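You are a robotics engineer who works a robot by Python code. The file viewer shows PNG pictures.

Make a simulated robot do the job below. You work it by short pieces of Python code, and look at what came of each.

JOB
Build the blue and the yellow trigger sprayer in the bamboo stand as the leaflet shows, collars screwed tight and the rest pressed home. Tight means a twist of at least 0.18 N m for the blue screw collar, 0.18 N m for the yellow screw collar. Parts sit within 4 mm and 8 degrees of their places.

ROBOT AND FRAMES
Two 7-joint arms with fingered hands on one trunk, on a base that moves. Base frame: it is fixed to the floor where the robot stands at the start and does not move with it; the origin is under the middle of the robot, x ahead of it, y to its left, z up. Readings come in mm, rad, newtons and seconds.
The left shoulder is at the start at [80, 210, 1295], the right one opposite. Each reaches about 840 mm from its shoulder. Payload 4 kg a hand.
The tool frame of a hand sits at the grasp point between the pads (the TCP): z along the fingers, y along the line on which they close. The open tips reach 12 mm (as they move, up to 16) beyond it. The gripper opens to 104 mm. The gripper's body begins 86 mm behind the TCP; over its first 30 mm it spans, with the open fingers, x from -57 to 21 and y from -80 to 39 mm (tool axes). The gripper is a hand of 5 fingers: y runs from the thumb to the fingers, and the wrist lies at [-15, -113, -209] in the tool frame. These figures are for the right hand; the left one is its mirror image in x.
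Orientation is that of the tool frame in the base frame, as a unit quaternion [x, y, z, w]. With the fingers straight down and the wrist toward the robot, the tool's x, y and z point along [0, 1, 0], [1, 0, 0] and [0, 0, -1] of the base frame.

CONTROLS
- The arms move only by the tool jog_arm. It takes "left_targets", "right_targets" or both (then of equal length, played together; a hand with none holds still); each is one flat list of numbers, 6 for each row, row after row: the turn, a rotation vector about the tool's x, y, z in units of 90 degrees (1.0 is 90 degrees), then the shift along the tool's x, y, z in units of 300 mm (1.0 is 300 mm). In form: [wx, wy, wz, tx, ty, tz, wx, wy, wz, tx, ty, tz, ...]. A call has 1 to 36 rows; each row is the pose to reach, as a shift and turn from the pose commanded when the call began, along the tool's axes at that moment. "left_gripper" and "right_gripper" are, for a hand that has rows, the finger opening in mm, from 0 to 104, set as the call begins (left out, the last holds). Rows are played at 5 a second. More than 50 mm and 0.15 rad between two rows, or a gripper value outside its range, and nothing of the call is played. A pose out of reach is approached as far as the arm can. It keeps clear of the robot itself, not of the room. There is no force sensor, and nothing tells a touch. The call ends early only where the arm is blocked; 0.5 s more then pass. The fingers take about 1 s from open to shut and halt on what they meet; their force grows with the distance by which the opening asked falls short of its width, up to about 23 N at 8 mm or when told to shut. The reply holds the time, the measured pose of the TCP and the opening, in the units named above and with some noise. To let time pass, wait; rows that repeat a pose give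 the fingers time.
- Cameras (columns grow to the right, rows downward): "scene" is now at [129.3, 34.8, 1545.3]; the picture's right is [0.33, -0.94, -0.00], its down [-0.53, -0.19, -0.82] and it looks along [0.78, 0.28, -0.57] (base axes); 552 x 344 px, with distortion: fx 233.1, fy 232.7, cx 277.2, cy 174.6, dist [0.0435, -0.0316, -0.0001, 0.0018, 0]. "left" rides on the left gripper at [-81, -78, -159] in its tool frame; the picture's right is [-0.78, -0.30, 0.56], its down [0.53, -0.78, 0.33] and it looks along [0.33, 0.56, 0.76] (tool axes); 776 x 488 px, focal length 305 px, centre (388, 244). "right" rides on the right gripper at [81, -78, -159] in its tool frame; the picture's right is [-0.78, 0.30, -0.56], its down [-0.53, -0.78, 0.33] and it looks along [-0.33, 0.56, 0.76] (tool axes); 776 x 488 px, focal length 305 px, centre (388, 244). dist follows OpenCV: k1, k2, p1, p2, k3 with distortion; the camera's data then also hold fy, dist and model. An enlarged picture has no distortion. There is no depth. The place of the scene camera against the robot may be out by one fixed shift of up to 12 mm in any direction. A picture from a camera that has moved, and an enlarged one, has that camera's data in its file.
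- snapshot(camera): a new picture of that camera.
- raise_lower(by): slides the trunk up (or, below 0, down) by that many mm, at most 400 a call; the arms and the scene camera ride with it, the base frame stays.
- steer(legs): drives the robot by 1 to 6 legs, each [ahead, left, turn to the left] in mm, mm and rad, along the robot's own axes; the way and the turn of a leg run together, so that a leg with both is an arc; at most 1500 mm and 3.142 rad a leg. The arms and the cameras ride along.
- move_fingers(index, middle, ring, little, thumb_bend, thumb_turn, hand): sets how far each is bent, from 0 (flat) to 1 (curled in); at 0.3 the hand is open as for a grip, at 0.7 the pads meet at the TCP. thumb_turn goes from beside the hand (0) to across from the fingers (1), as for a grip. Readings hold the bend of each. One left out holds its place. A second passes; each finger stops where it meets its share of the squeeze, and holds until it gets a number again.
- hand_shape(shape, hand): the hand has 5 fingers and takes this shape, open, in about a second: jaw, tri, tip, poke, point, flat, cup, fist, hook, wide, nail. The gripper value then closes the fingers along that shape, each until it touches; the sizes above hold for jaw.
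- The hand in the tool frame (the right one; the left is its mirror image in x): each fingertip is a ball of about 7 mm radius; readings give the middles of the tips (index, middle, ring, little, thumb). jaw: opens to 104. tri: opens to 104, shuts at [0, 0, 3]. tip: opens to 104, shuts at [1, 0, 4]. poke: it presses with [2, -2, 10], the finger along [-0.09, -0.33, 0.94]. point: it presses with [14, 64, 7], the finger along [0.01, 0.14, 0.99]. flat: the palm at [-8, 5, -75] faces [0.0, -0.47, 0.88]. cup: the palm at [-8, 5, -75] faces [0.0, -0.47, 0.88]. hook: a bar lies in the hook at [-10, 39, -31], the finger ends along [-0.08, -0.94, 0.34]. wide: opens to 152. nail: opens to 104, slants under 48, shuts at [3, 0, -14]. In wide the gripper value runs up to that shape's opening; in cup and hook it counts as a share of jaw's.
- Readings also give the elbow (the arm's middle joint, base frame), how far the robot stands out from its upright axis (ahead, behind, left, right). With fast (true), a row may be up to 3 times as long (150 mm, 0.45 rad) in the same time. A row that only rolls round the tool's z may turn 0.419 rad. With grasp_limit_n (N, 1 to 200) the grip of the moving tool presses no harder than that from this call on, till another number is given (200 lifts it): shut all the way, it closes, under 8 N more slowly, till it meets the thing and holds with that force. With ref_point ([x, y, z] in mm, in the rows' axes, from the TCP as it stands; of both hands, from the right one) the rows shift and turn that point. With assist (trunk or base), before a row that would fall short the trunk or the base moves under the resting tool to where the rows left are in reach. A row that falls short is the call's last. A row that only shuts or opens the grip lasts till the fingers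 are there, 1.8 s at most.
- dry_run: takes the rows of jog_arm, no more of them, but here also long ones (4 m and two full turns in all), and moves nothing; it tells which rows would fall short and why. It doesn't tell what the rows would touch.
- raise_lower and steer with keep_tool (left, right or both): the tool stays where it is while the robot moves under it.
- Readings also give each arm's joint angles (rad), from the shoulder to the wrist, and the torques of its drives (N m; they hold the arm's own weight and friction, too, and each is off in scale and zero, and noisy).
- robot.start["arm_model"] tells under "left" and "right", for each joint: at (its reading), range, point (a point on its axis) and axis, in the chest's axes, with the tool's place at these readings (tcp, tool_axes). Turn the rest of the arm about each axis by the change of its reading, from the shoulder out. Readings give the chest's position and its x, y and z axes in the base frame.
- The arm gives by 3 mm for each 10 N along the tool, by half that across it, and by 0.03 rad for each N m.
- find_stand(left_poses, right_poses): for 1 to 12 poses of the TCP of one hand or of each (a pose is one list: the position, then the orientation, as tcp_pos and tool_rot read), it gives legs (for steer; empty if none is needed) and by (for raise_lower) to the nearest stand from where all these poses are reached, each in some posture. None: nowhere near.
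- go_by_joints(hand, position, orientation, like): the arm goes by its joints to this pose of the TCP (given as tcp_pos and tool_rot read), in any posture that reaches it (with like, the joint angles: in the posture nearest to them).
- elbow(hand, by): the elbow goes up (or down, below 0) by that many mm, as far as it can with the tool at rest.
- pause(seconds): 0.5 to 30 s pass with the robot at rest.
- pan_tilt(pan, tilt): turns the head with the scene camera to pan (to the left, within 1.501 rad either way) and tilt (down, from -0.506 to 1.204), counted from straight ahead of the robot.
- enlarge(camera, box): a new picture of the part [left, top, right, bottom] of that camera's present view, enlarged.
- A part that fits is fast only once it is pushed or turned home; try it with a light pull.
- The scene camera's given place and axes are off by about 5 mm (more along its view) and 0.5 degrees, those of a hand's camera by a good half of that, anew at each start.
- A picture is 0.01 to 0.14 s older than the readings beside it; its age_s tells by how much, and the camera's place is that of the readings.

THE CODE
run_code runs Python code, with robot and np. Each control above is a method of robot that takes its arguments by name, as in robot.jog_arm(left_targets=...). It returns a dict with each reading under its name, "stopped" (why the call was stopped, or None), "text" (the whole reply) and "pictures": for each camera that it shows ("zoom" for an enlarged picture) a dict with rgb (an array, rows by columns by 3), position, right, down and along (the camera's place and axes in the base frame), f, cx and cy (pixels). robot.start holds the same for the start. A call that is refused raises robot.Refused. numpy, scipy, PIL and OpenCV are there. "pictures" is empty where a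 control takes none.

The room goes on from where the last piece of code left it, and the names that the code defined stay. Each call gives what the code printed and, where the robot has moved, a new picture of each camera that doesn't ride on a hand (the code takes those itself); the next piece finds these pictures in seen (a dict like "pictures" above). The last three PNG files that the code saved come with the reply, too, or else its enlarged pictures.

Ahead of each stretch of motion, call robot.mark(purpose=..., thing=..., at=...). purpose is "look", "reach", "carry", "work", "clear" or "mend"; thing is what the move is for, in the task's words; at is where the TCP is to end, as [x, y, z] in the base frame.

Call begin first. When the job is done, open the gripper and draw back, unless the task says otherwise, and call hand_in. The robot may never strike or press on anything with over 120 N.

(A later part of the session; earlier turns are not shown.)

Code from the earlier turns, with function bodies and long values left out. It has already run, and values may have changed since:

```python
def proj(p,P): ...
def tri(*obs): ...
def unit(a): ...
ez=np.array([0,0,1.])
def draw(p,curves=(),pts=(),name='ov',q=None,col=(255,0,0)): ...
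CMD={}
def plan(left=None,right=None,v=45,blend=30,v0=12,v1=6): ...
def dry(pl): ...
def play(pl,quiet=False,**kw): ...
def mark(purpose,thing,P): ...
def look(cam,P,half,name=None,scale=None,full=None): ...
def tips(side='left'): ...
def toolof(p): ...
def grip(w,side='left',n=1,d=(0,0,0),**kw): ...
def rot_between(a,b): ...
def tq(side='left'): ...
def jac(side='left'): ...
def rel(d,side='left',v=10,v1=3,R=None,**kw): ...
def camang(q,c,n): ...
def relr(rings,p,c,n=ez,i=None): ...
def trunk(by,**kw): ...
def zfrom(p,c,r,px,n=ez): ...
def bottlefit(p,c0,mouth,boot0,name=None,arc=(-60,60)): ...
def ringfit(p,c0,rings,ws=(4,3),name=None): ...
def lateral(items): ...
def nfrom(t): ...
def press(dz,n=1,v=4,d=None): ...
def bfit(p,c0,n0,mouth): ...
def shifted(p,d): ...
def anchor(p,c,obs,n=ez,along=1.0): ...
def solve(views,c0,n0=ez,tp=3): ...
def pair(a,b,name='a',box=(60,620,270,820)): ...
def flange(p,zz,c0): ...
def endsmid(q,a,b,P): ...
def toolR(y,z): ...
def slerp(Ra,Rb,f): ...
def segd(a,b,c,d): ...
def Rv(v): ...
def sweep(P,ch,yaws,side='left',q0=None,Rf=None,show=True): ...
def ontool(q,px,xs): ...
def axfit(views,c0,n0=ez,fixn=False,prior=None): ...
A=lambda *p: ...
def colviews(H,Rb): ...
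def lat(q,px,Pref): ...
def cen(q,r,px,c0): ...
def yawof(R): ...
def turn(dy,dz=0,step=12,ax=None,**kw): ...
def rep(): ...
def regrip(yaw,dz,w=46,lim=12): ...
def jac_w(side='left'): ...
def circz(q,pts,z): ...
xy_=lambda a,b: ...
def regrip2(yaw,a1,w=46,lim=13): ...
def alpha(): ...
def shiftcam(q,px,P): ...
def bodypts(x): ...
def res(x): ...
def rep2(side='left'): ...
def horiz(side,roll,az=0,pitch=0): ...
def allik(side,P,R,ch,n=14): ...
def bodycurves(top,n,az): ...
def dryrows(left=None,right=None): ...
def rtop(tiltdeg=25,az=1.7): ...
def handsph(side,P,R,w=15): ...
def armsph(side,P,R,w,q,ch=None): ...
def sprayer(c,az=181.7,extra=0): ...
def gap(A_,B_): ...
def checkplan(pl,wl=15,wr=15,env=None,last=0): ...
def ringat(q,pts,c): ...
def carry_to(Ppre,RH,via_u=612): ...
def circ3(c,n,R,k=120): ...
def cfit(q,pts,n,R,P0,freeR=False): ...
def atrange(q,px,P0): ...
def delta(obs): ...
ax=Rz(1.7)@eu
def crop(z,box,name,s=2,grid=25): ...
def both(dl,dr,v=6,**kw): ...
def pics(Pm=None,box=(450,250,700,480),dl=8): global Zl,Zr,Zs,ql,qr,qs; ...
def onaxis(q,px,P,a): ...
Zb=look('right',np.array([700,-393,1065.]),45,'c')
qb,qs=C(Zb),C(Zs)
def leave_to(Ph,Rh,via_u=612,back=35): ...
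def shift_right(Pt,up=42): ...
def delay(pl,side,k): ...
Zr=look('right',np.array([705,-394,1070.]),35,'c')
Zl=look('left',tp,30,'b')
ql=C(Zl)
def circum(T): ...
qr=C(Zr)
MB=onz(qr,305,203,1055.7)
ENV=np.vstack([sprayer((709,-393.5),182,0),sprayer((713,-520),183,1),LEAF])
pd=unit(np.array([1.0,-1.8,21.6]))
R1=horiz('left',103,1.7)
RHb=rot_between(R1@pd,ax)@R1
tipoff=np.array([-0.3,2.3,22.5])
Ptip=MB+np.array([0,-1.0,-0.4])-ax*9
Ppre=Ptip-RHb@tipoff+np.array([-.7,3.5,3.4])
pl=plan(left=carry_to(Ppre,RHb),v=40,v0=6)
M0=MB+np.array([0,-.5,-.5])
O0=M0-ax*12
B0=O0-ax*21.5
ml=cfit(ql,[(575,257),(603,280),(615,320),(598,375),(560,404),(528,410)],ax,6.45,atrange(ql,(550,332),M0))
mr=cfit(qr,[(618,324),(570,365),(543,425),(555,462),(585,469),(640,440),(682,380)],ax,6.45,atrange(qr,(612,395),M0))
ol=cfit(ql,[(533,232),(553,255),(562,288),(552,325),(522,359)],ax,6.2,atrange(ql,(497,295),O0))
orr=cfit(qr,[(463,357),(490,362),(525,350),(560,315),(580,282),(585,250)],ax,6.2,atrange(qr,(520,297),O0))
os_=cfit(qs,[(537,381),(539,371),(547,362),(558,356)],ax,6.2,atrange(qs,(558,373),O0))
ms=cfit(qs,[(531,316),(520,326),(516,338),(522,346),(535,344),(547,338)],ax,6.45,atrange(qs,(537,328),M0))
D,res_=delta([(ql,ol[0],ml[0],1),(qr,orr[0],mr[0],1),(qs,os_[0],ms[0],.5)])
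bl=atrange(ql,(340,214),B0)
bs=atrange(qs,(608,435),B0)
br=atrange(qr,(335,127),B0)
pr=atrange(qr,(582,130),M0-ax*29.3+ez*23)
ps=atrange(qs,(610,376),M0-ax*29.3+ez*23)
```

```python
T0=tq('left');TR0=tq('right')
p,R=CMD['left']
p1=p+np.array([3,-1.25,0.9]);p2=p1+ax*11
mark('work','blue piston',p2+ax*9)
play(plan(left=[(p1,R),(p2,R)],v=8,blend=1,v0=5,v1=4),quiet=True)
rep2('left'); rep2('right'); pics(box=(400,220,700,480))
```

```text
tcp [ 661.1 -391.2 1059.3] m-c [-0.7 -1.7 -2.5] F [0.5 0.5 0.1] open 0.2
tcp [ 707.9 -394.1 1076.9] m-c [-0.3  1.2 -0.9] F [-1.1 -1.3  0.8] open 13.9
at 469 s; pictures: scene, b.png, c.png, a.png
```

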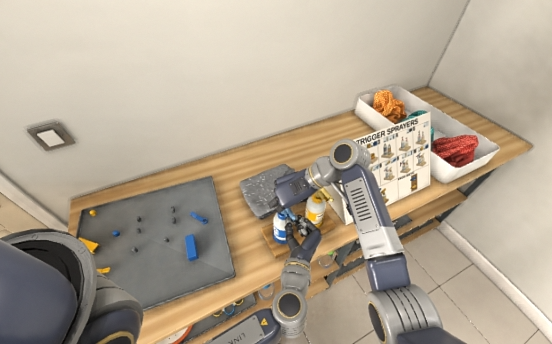

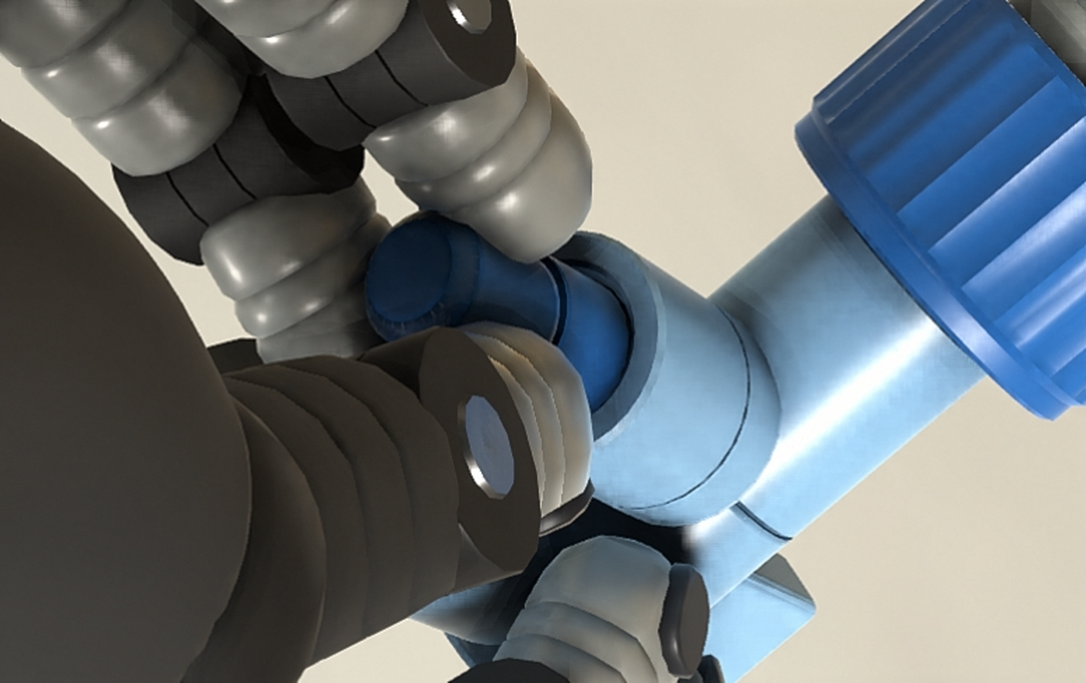

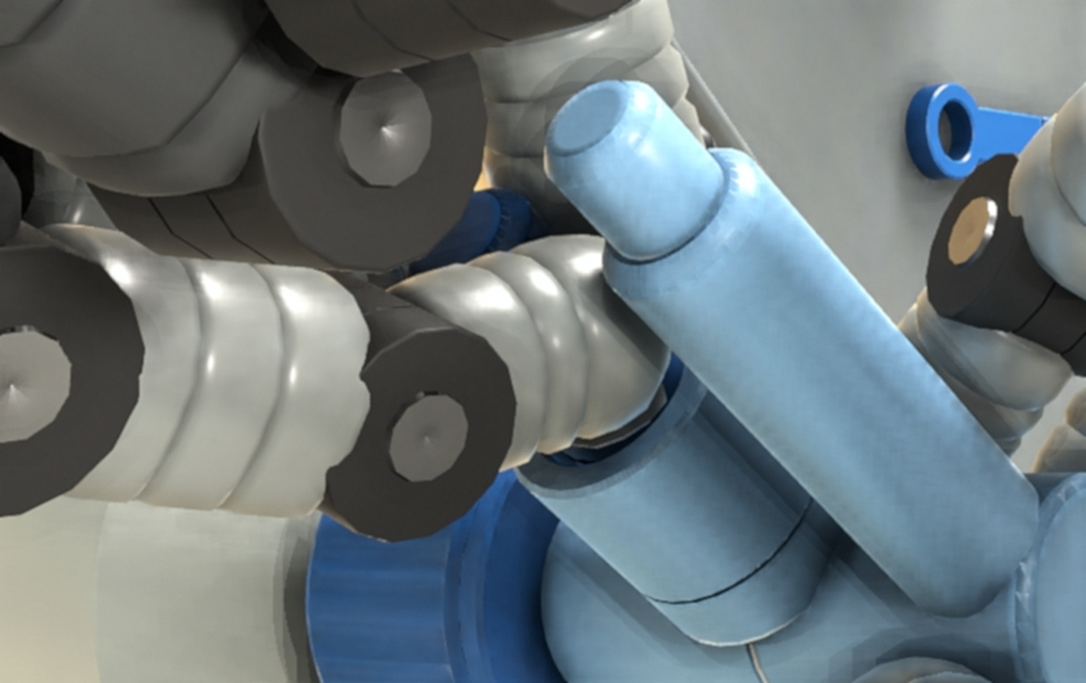

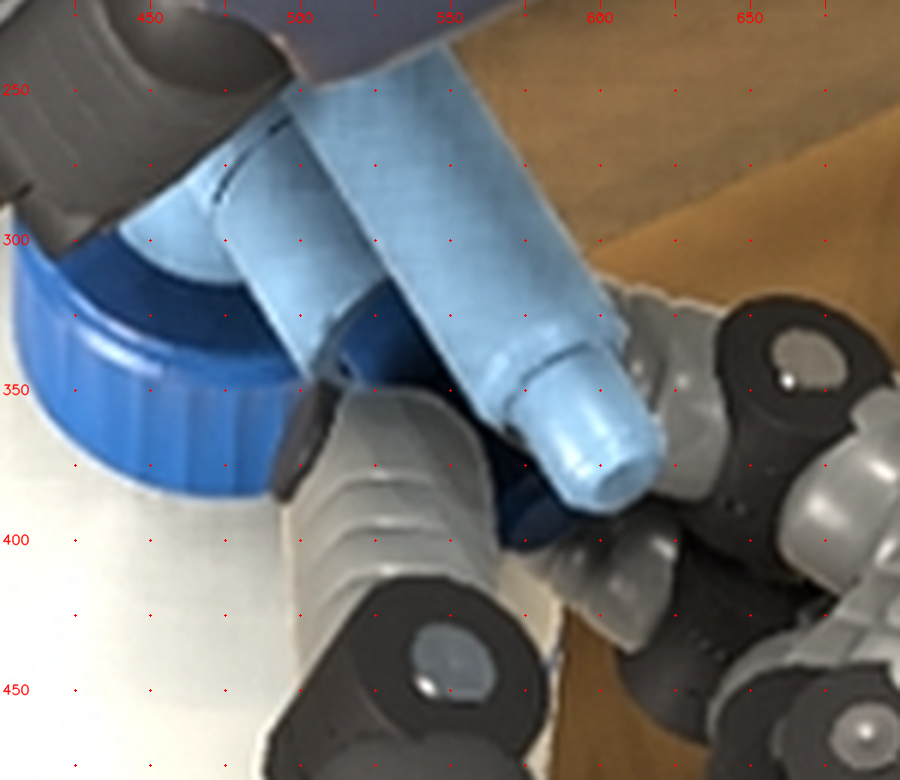

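```python
both(ax*11.5,-ax*2.5,v=8)
rep2('left'); rep2('right'); print(tips('left')[[0,1,4]]); pics(box=(400,220,700,480))
```

```text
tcp [ 669.3 -392.6 1060.3] m-c [-4.  -3.5 -1.5] F [ 7.5  0.6 -1.4] open 0.2
tcp [ 705.9 -394.8 1078.5] m-c [0.2 0.5 0.7] F [-5.4 -1.5  1.3] open 14.1
[[ 672.38 -399.53 1048.52]
 [ 672.02 -398.98 1067.81]
 [ 673.41 -384.16 1063.03]]
at 470 s; pictures: scene, b.png, c.png, a.png
```

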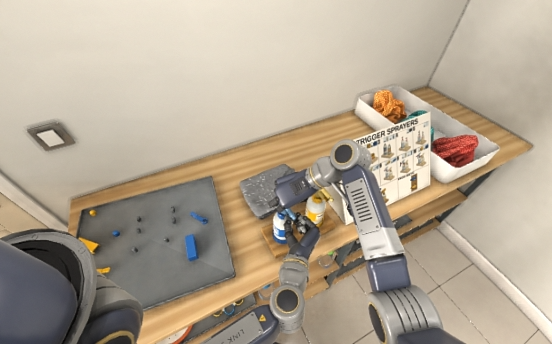

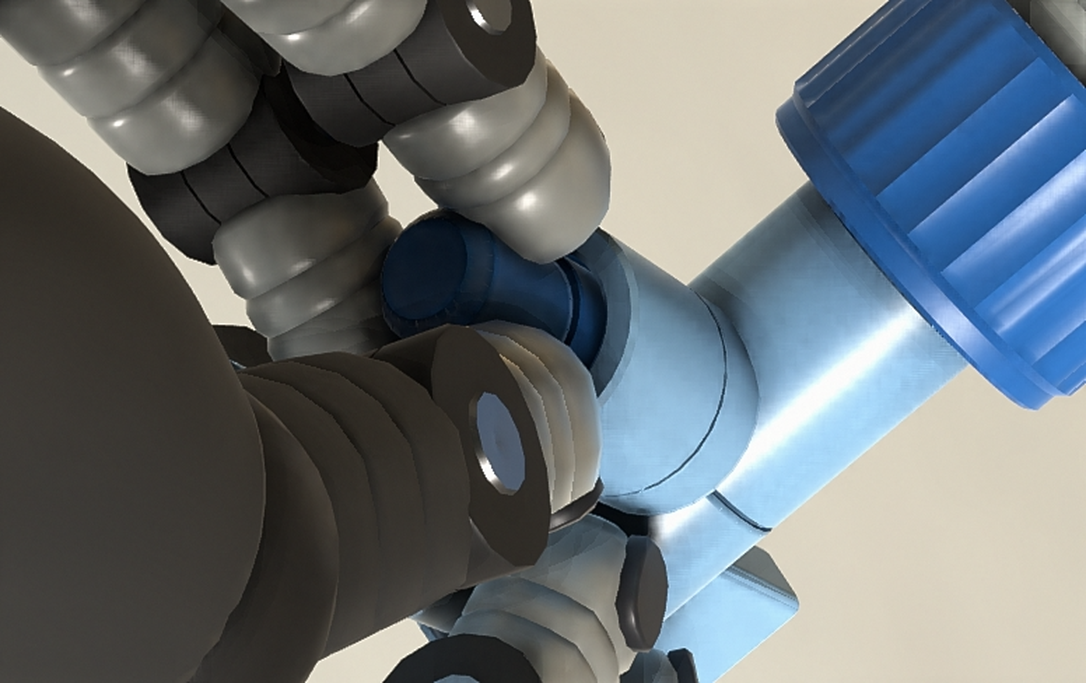

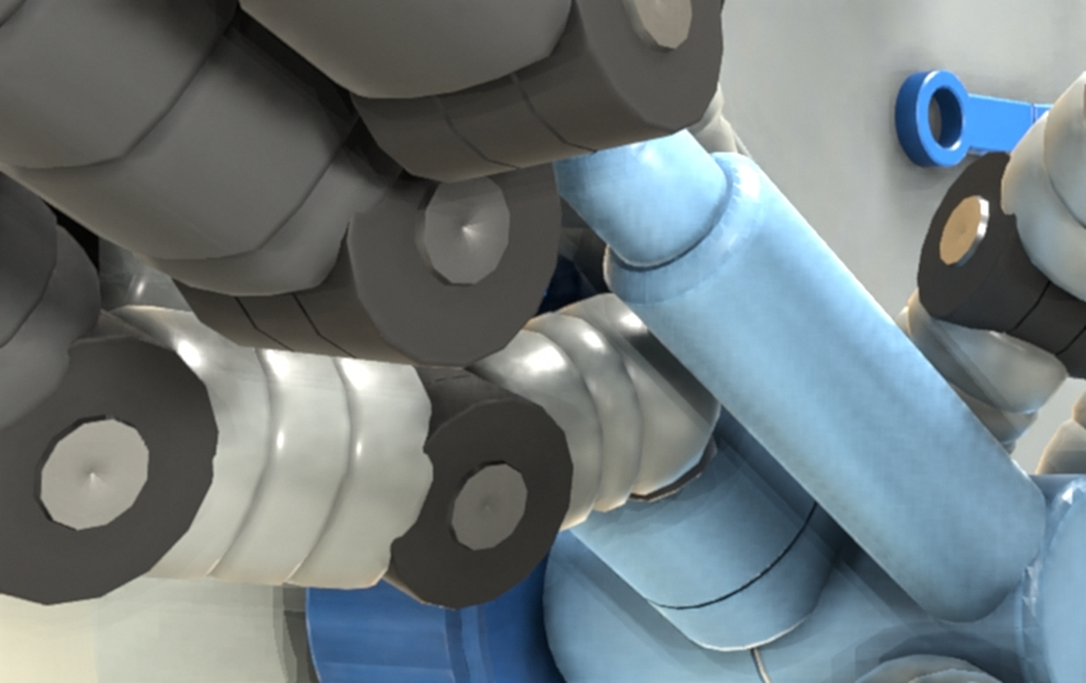

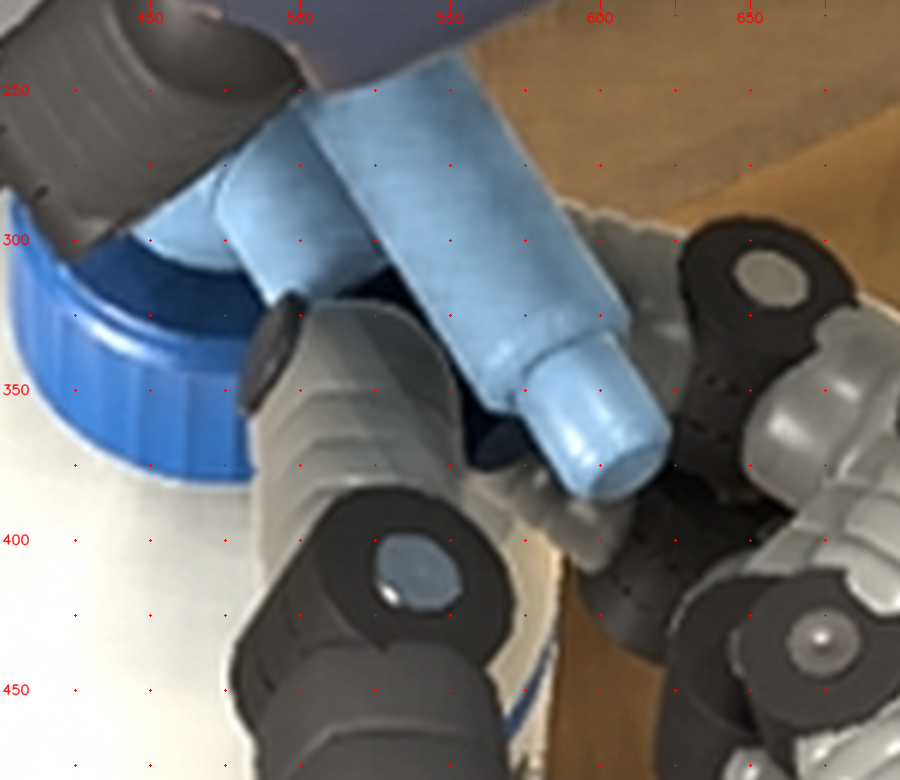

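```python
M0=MB+np.array([0.3,-.3,-.7])
mlo=cfit(ql,[(600,229),(622,262),(632,305),(624,355),(603,395)],ax,9.2,atrange(ql,(545,315),M0));print(mlo)
ml=cfit(ql,[(580,263),(598,282),(607,315),(602,348),(592,368)],ax,6.45,atrange(ql,(545,315),M0));print(ml)
sh=cfit(ql,[(560,263),(573,283),(578,310),(575,332),(570,345)],ax,5.6,atrange(ql,(520,305),M0-ax*3));print(sh)
se=cfit(ql,[(690,288),(715,320),(726,375),(708,440),(660,483),(612,497)],ax,9.2,atrange(ql,(630,385),M0+ax*12));print(se)
for nm,px in (('rear',(425,268)),('sh',proj(ql,sh[0])),('seam',proj(ql,se[0])),('outer',proj(ql,mlo[0]))): print(nm,onaxis(ql,px,ml[0],ax))
draw(Zl,[circ3(ml[0],ax,ml[1]),circ3(mlo[0],ax,9.2),circ3(sh[0],ax,5.6),circ3(se[0],ax,9.2)],name='b',q=ql)
Zy=look('scene',np.array([680,-520,1060.]),25,None);crop(Zy,(420,230,700,460),'a',3)
```

```text
(array([ 679.19, -395.4 , 1055.67]), 9.2, np.float64(1.7098521328129366))
(array([ 679.51, -394.88, 1055.69]), 6.45, np.float64(0.6737270009242876))
(array([ 676.53, -394.93, 1055.68]), 5.6, np.float64(0.38793068471303177))
(array([ 692.36, -393.34, 1055.16]), 9.2, np.float64(2.0147091094097354))
rear (np.float64(-15.904636640253903), array([ 0.  , -0.  , -0.01]))
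sh (np.float64(-2.9150564673942747), array([-0.,  0.,  0.]))
seam (np.float64(14.81256181855018), array([ 0.  , -0.01, -0.02]))
outer (np.float64(-0.9648650926753986), array([ 0.  , -0.09, -0.21]))
at 470 s; pictures: b.png, a.png
```

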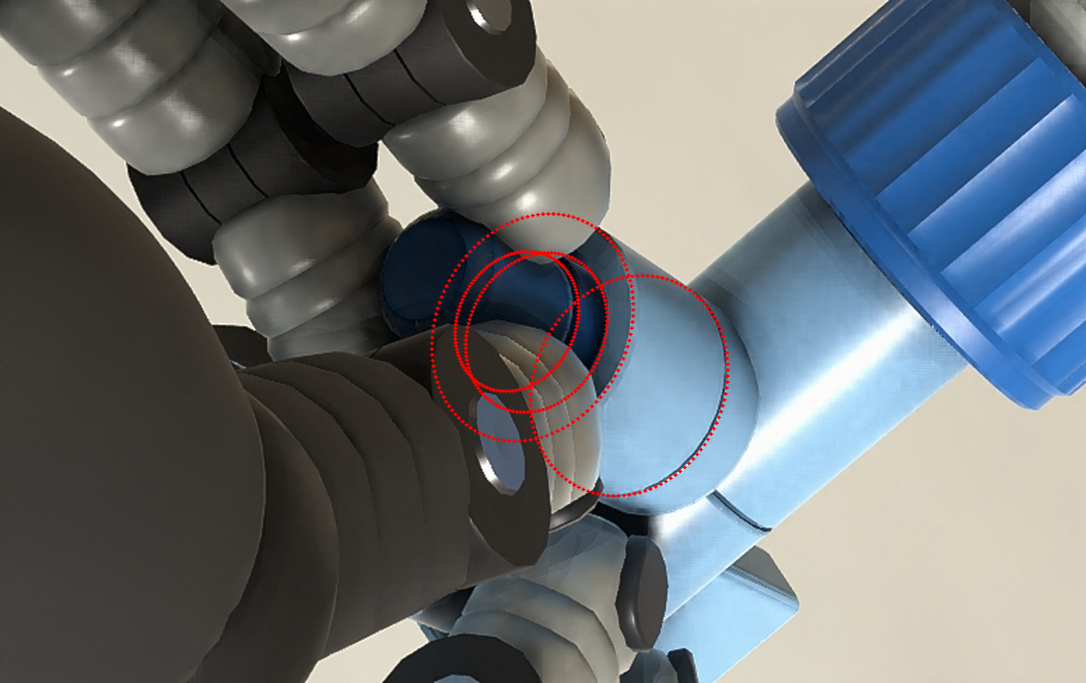

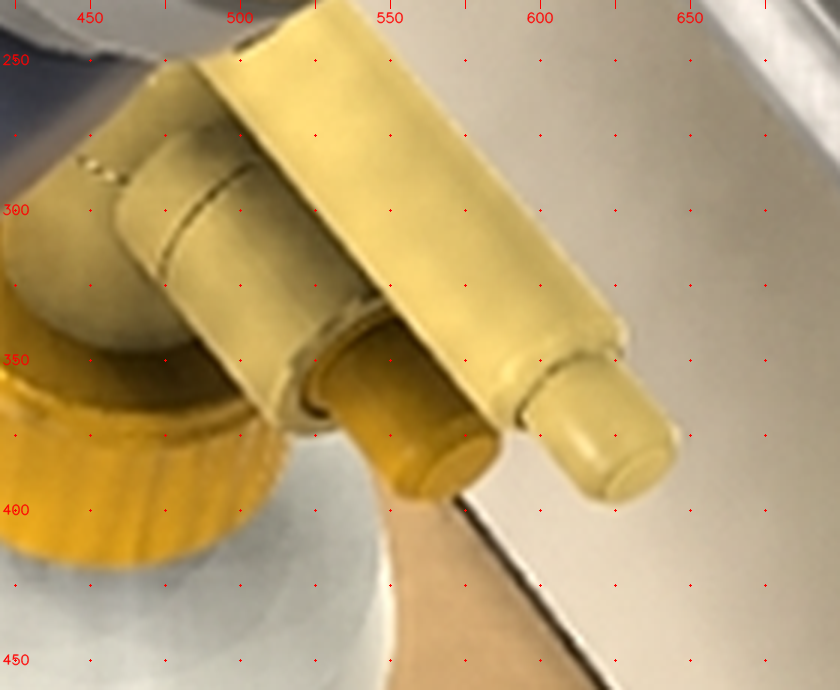

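```python
mark('work','blue piston',CMD['left'][0]-ax*3)
both(-ax*3.5,ax*2.5,v=10,left_gripper=13)
rel(-ax*6,v=12,v1=5,quiet=True)
pics(box=(400,220,700,480)); rep2('left'); print(tips('left')[[0,1,4]], toolof(Zl)[0])
```

```text
tcp [ 662.9 -391.2 1060.5] m-c [-0.9 -1.7 -1.3] F [ 0.4 -0.1 -0.7] open 13.1
[[ 665.67 -403.24 1048.46]
 [ 667.49 -407.47 1066.2 ]
 [ 666.92 -377.19 1063.49]] [ 664.14 -389.21 1060.46]
at 471 s; pictures: scene, b.png, c.png, a.png
```

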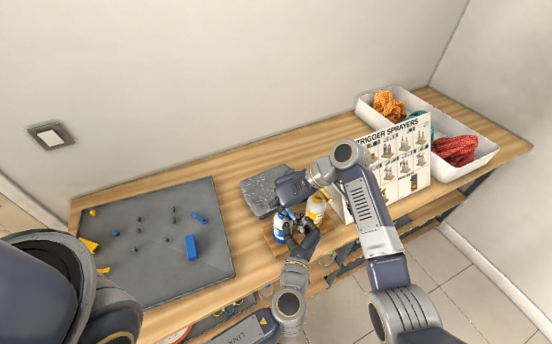

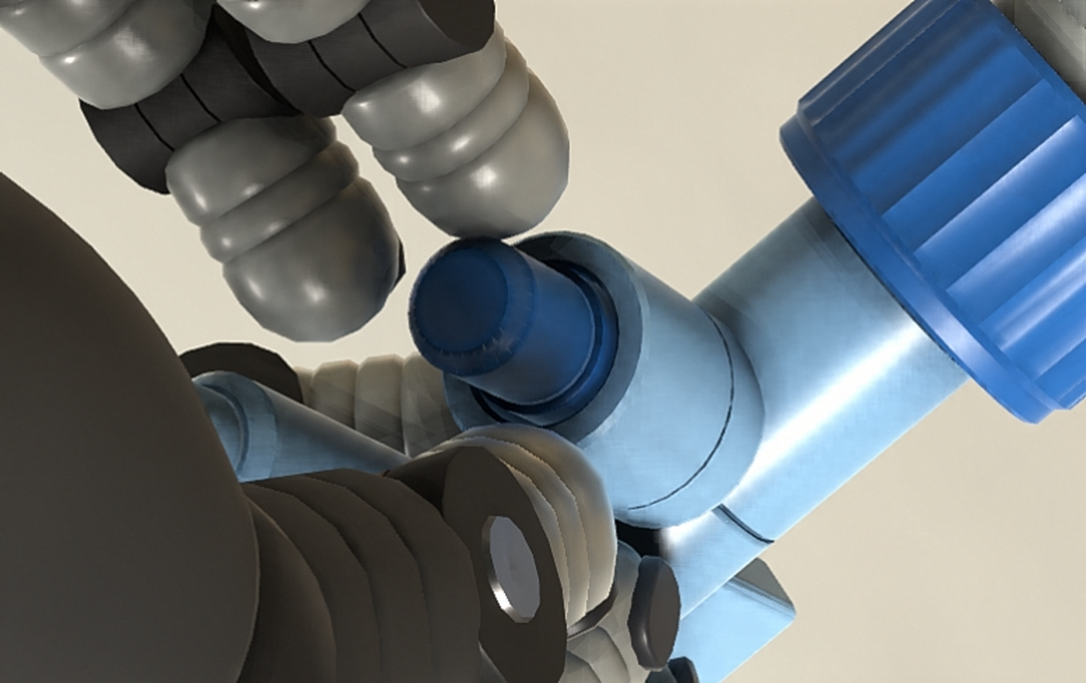

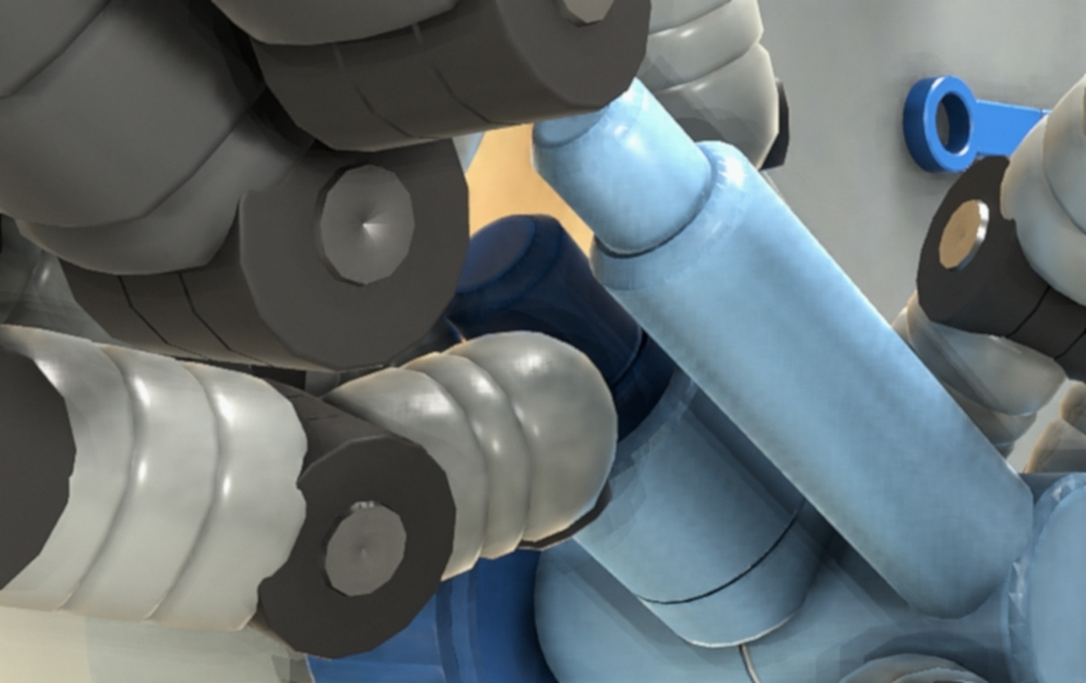

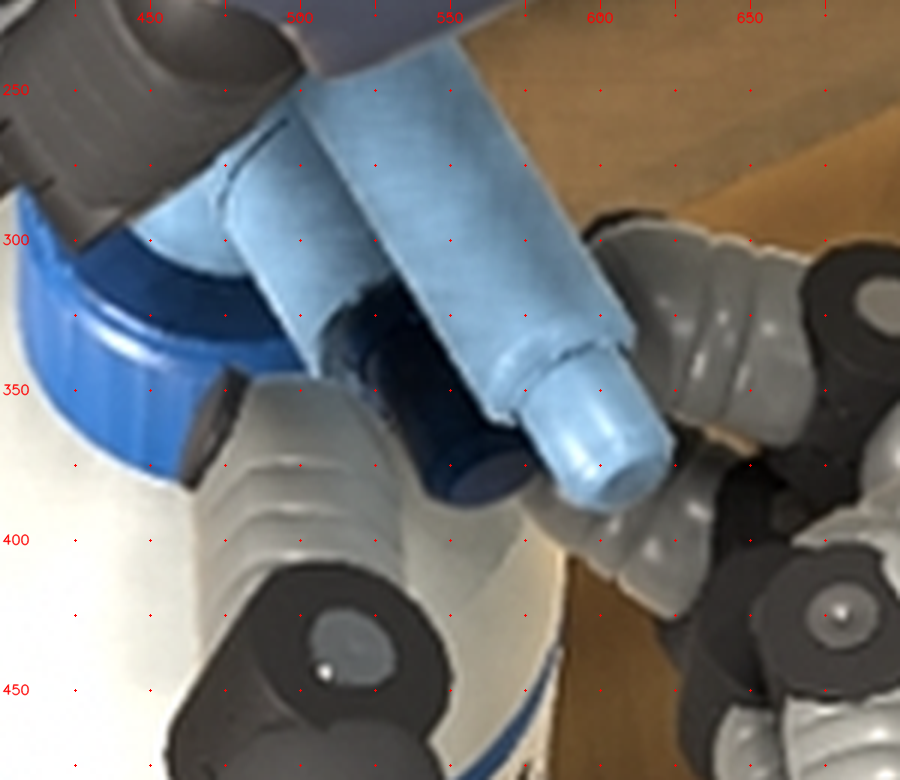

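```python
grip(0,n=2,d=(1.0,-1.3,-1.8),grasp_limit_n=9,quiet=True)
rep2('left'); print(tips('left')[[0,1,4]])
both(ax*7,-ax*2.5,v=7)
rep2('left'); rep2('right'); print(tips('left')[[0,1,4]]); pics(box=(400,220,700,480))
```

```text
tcp [ 666.7 -391.5 1057.6] m-c [ 1.8 -0.8 -2.4] F [ 0.4 -0.8 -0.3] open 2.0
[[ 669.94 -399.54 1045.69]
 [ 669.35 -400.14 1064.39]
 [ 670.2  -382.8  1060.8 ]]
tcp [ 668.5 -392.8 1057.9] m-c [-3.3 -2.3 -2.1] F [ 6.1 -1.2 -2.5] open 0.0
tcp [ 705.  -395.5 1080.3] m-c [-0.7 -0.1  2.5] F [-3.3  1.3  2.1] open 13.1
[[ 671.65 -399.49 1046.91]
 [ 671.04 -399.97 1065.03]
 [ 672.3  -385.38 1060.8 ]]
at 473 s; pictures: scene, b.png, c.png, a.png
```

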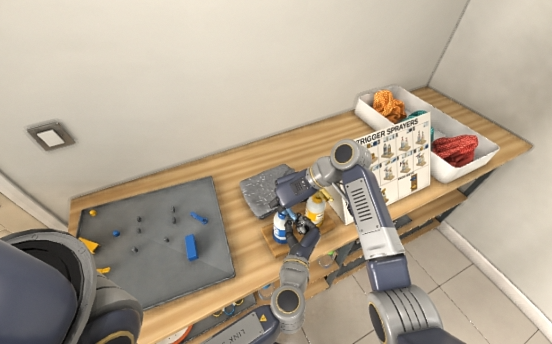

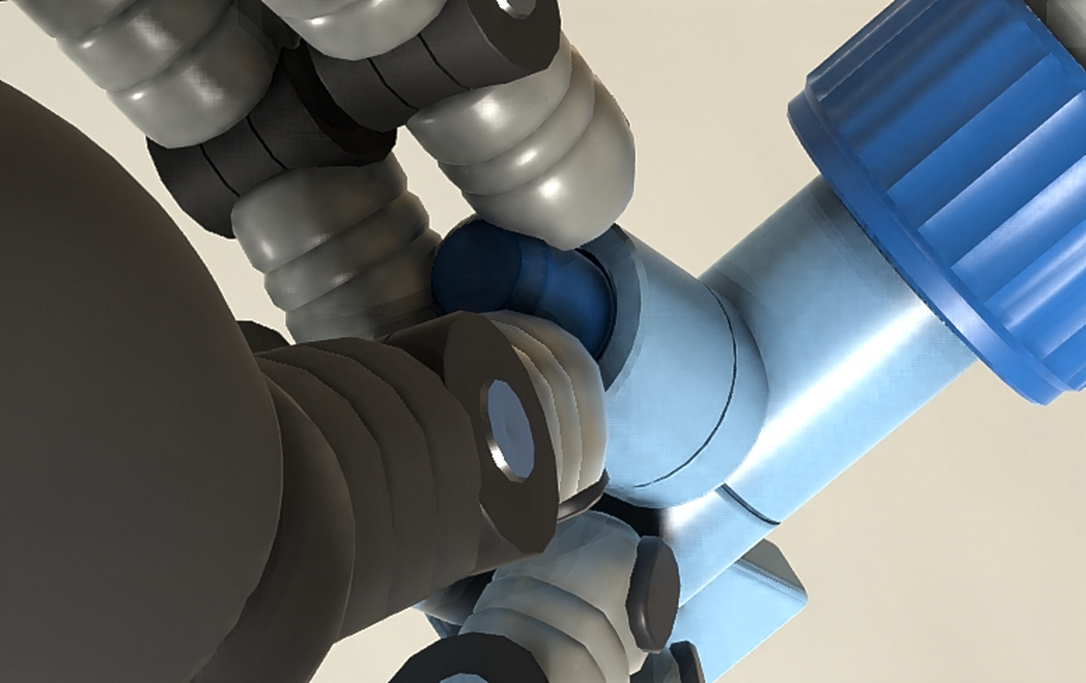

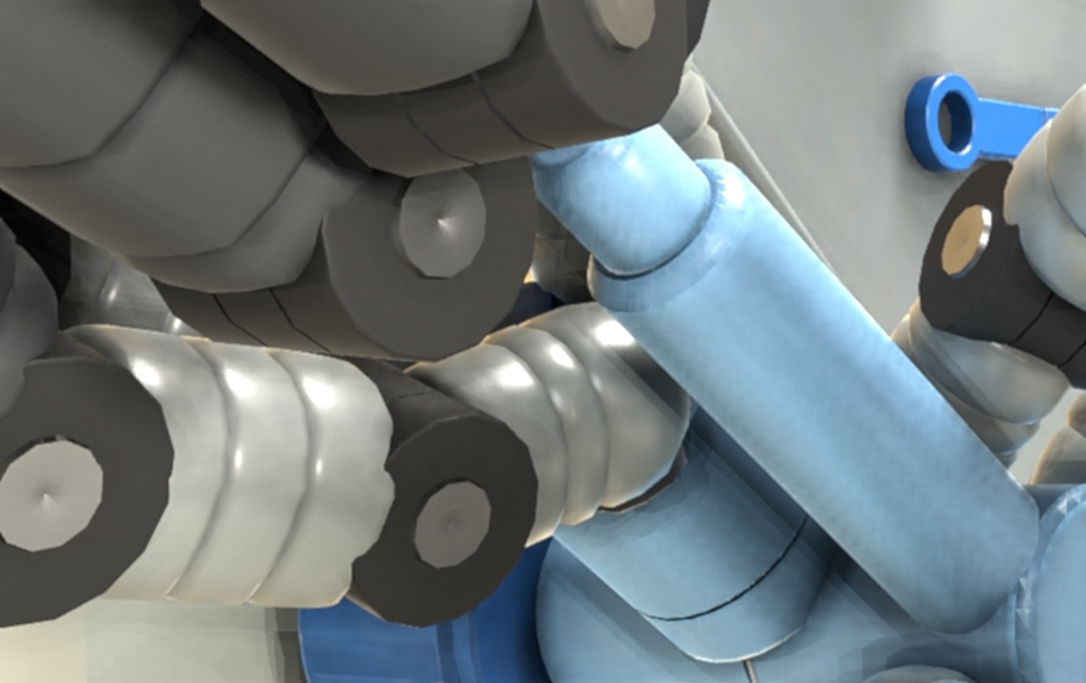

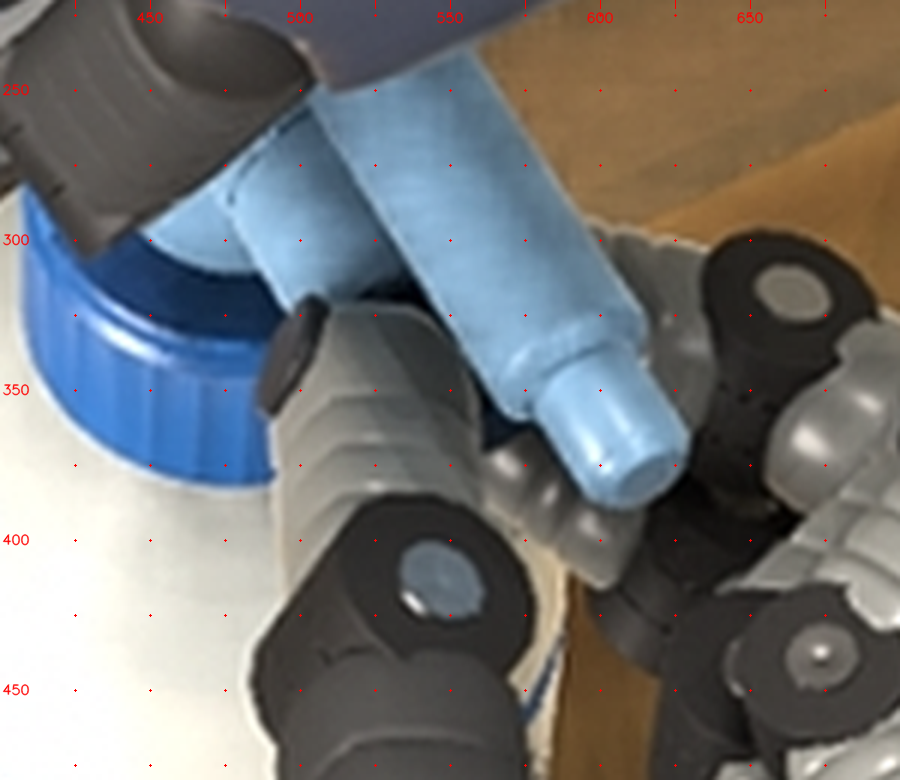

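```python
both(-ax*7,ax*3.5,v=8)
rep2('left'); rep2('right'); pics(box=(400,220,700,480))
```

```text
tcp [ 666.4 -393.6 1058.5] m-c [ 1.5 -2.9 -1.5] F [-2.4 -1.5 -2.2] open 0.4
tcp [ 706.6 -395.5 1076.8] m-c [-2.6 -0.3 -1. ] F [1.9 1.5 0.6] open 13.0
at 474 s; pictures: scene, b.png, c.png, a.png
```

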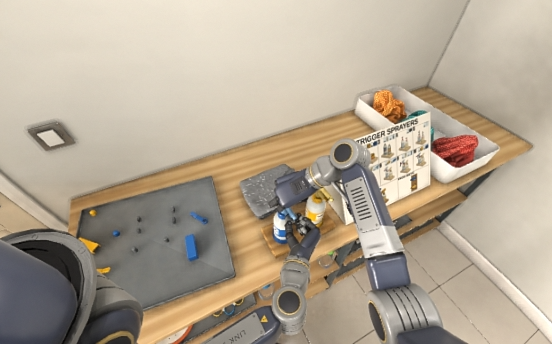

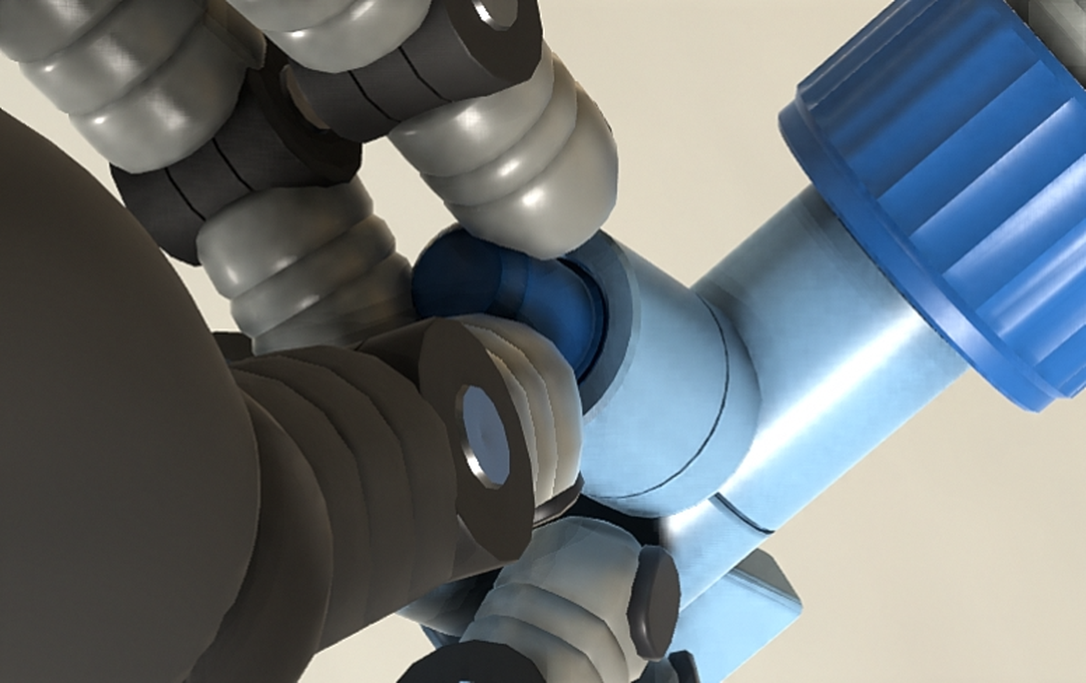

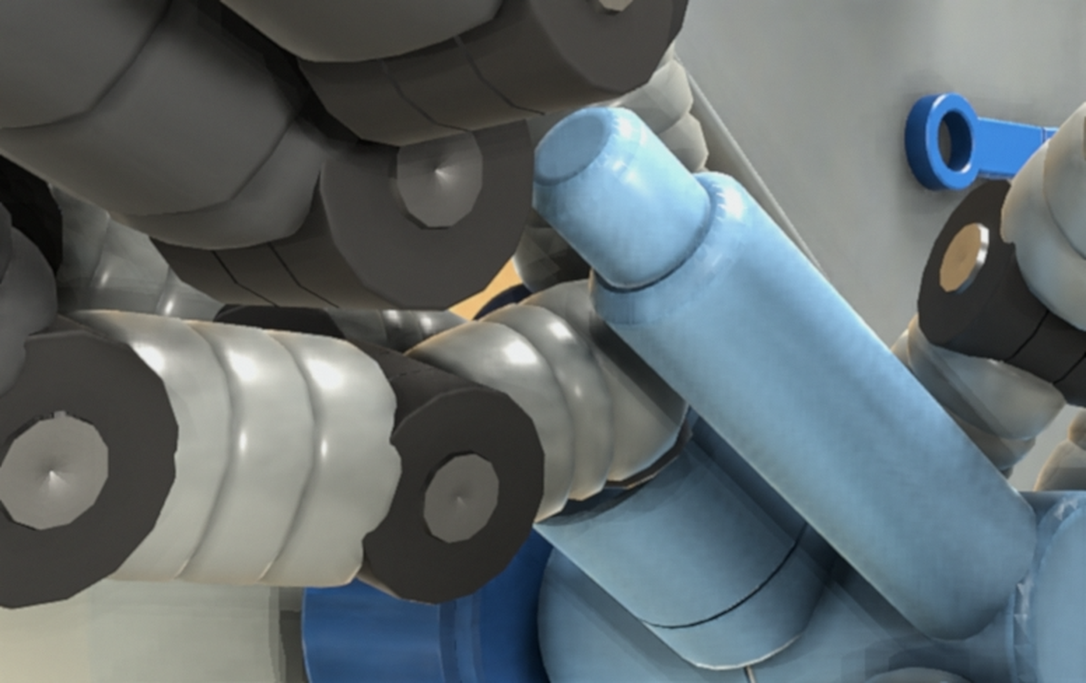

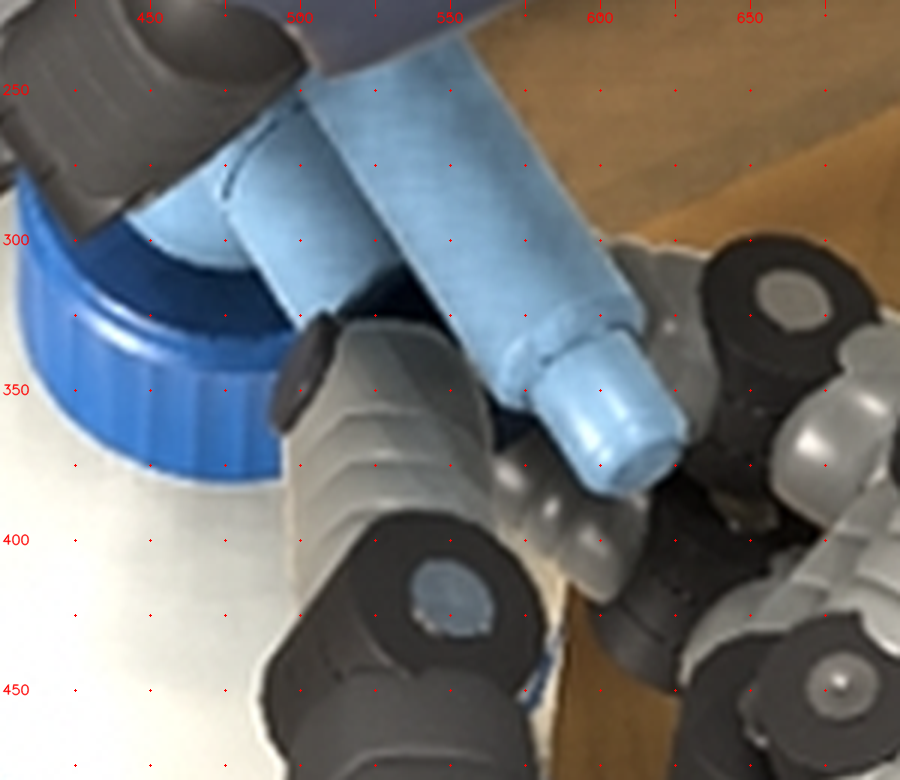

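```python
both(-ax*2.5,ax*2,v=6)
rep2('left'); rep2('right'); pics(box=(400,220,700,480))
```

```text
tcp [ 662.4 -392.6 1057.3] m-c [ 0.  -1.8 -2.7] F [-1.6  0.7  0.2] open 0.9
tcp [ 709.3 -394.6 1078.7] m-c [-1.9  0.6  0.9] F [0.5 0.8 0.5] open 13.1
at 475 s; pictures: scene, b.png, c.png, a.png
```

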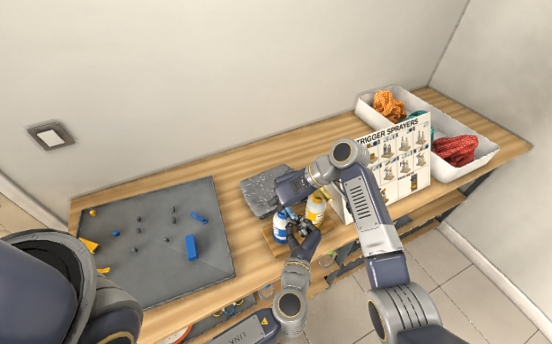

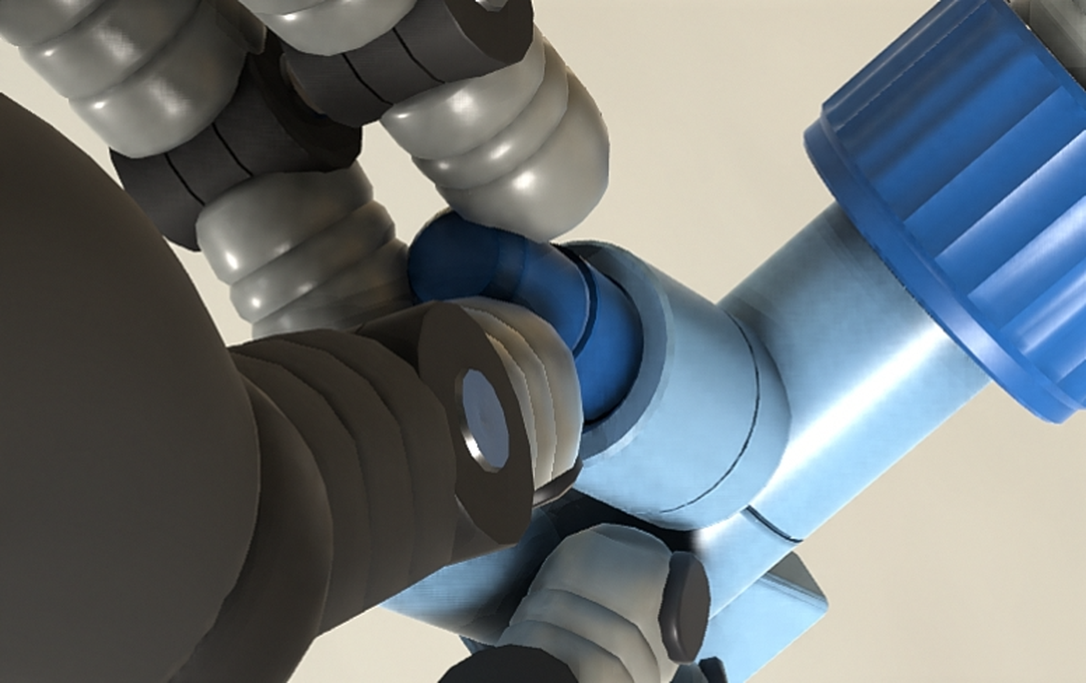

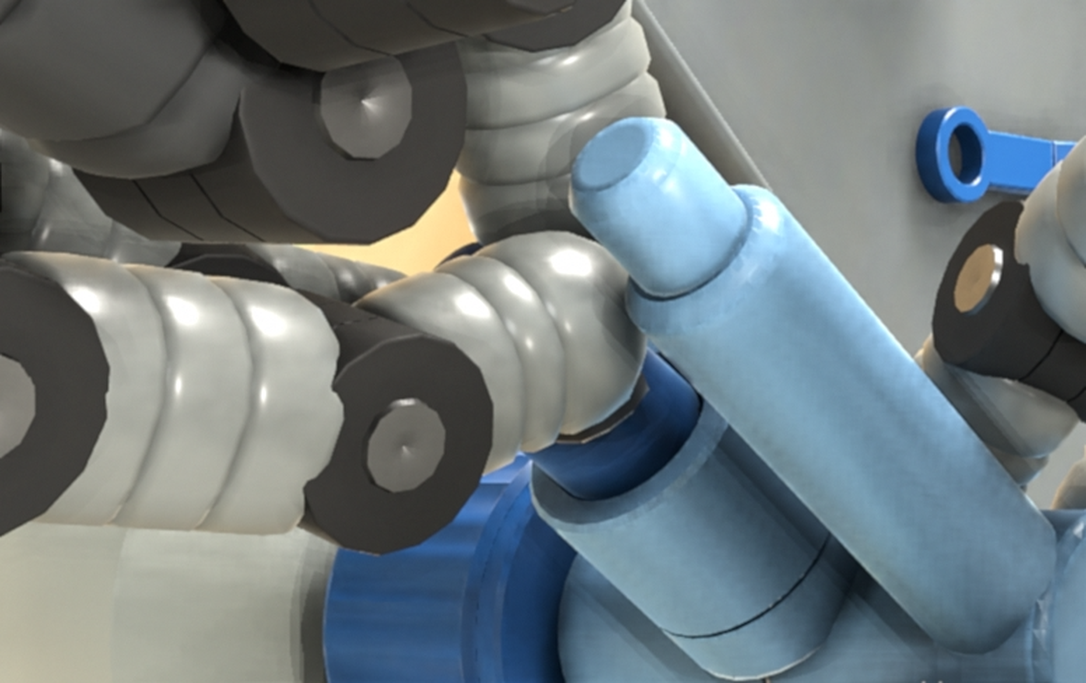

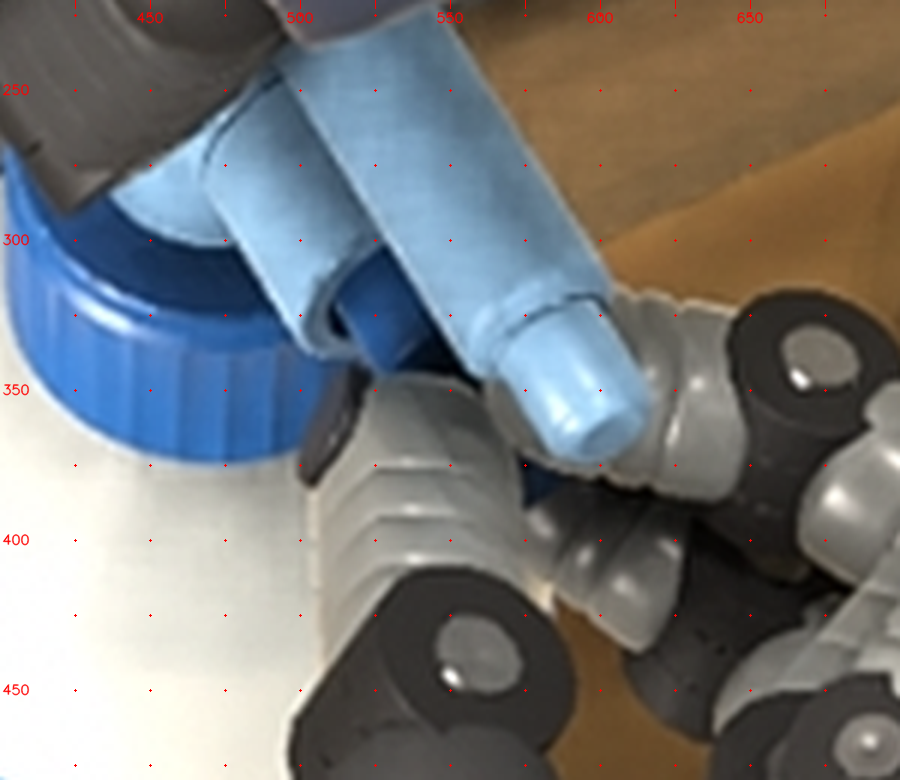

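```python
Mq=np.array([679.06,-393.43,1054.15])
m1=cfit(qb,[(347,268),(370,225),(420,198),(465,198),(474,222),(440,262),(385,288)],ax,9.2,atrange(qb,(410,242),Mq),True);print(m1)
s1=cfit(qb,[(410,377),(440,378),(480,360),(512,333),(528,308)],ax,9.2,atrange(qb,(466,335),Mq+ax*14));print(s1)
print(onaxis(qb,proj(qb,s1[0]),m1[0],ax))
im=draw(Zb,[circ3(m1[0],ax,m1[1]),circ3(s1[0],ax,9.2)],name=None,q=qb);crop(im,(300,150,620,450),'c',3)
# piston length from the side view on the tray
print(tri((qb,806,375),(qb,806,375)) if False else '', )
crop(Zb,(730,340,850,420),'a',6,grid=10)
```

```text
(array([ 679.51, -393.53, 1054.37]), np.float64(9.867916814245671), np.float64(4.408347871894492))
(array([ 695.04, -393.64, 1055.03]), 9.2, np.float64(3.6681487315021553))
(np.float64(15.97033649124297), array([-0.  ,  0.13,  0.2 ]))
at 475 s; pictures: c.png, a.png
```

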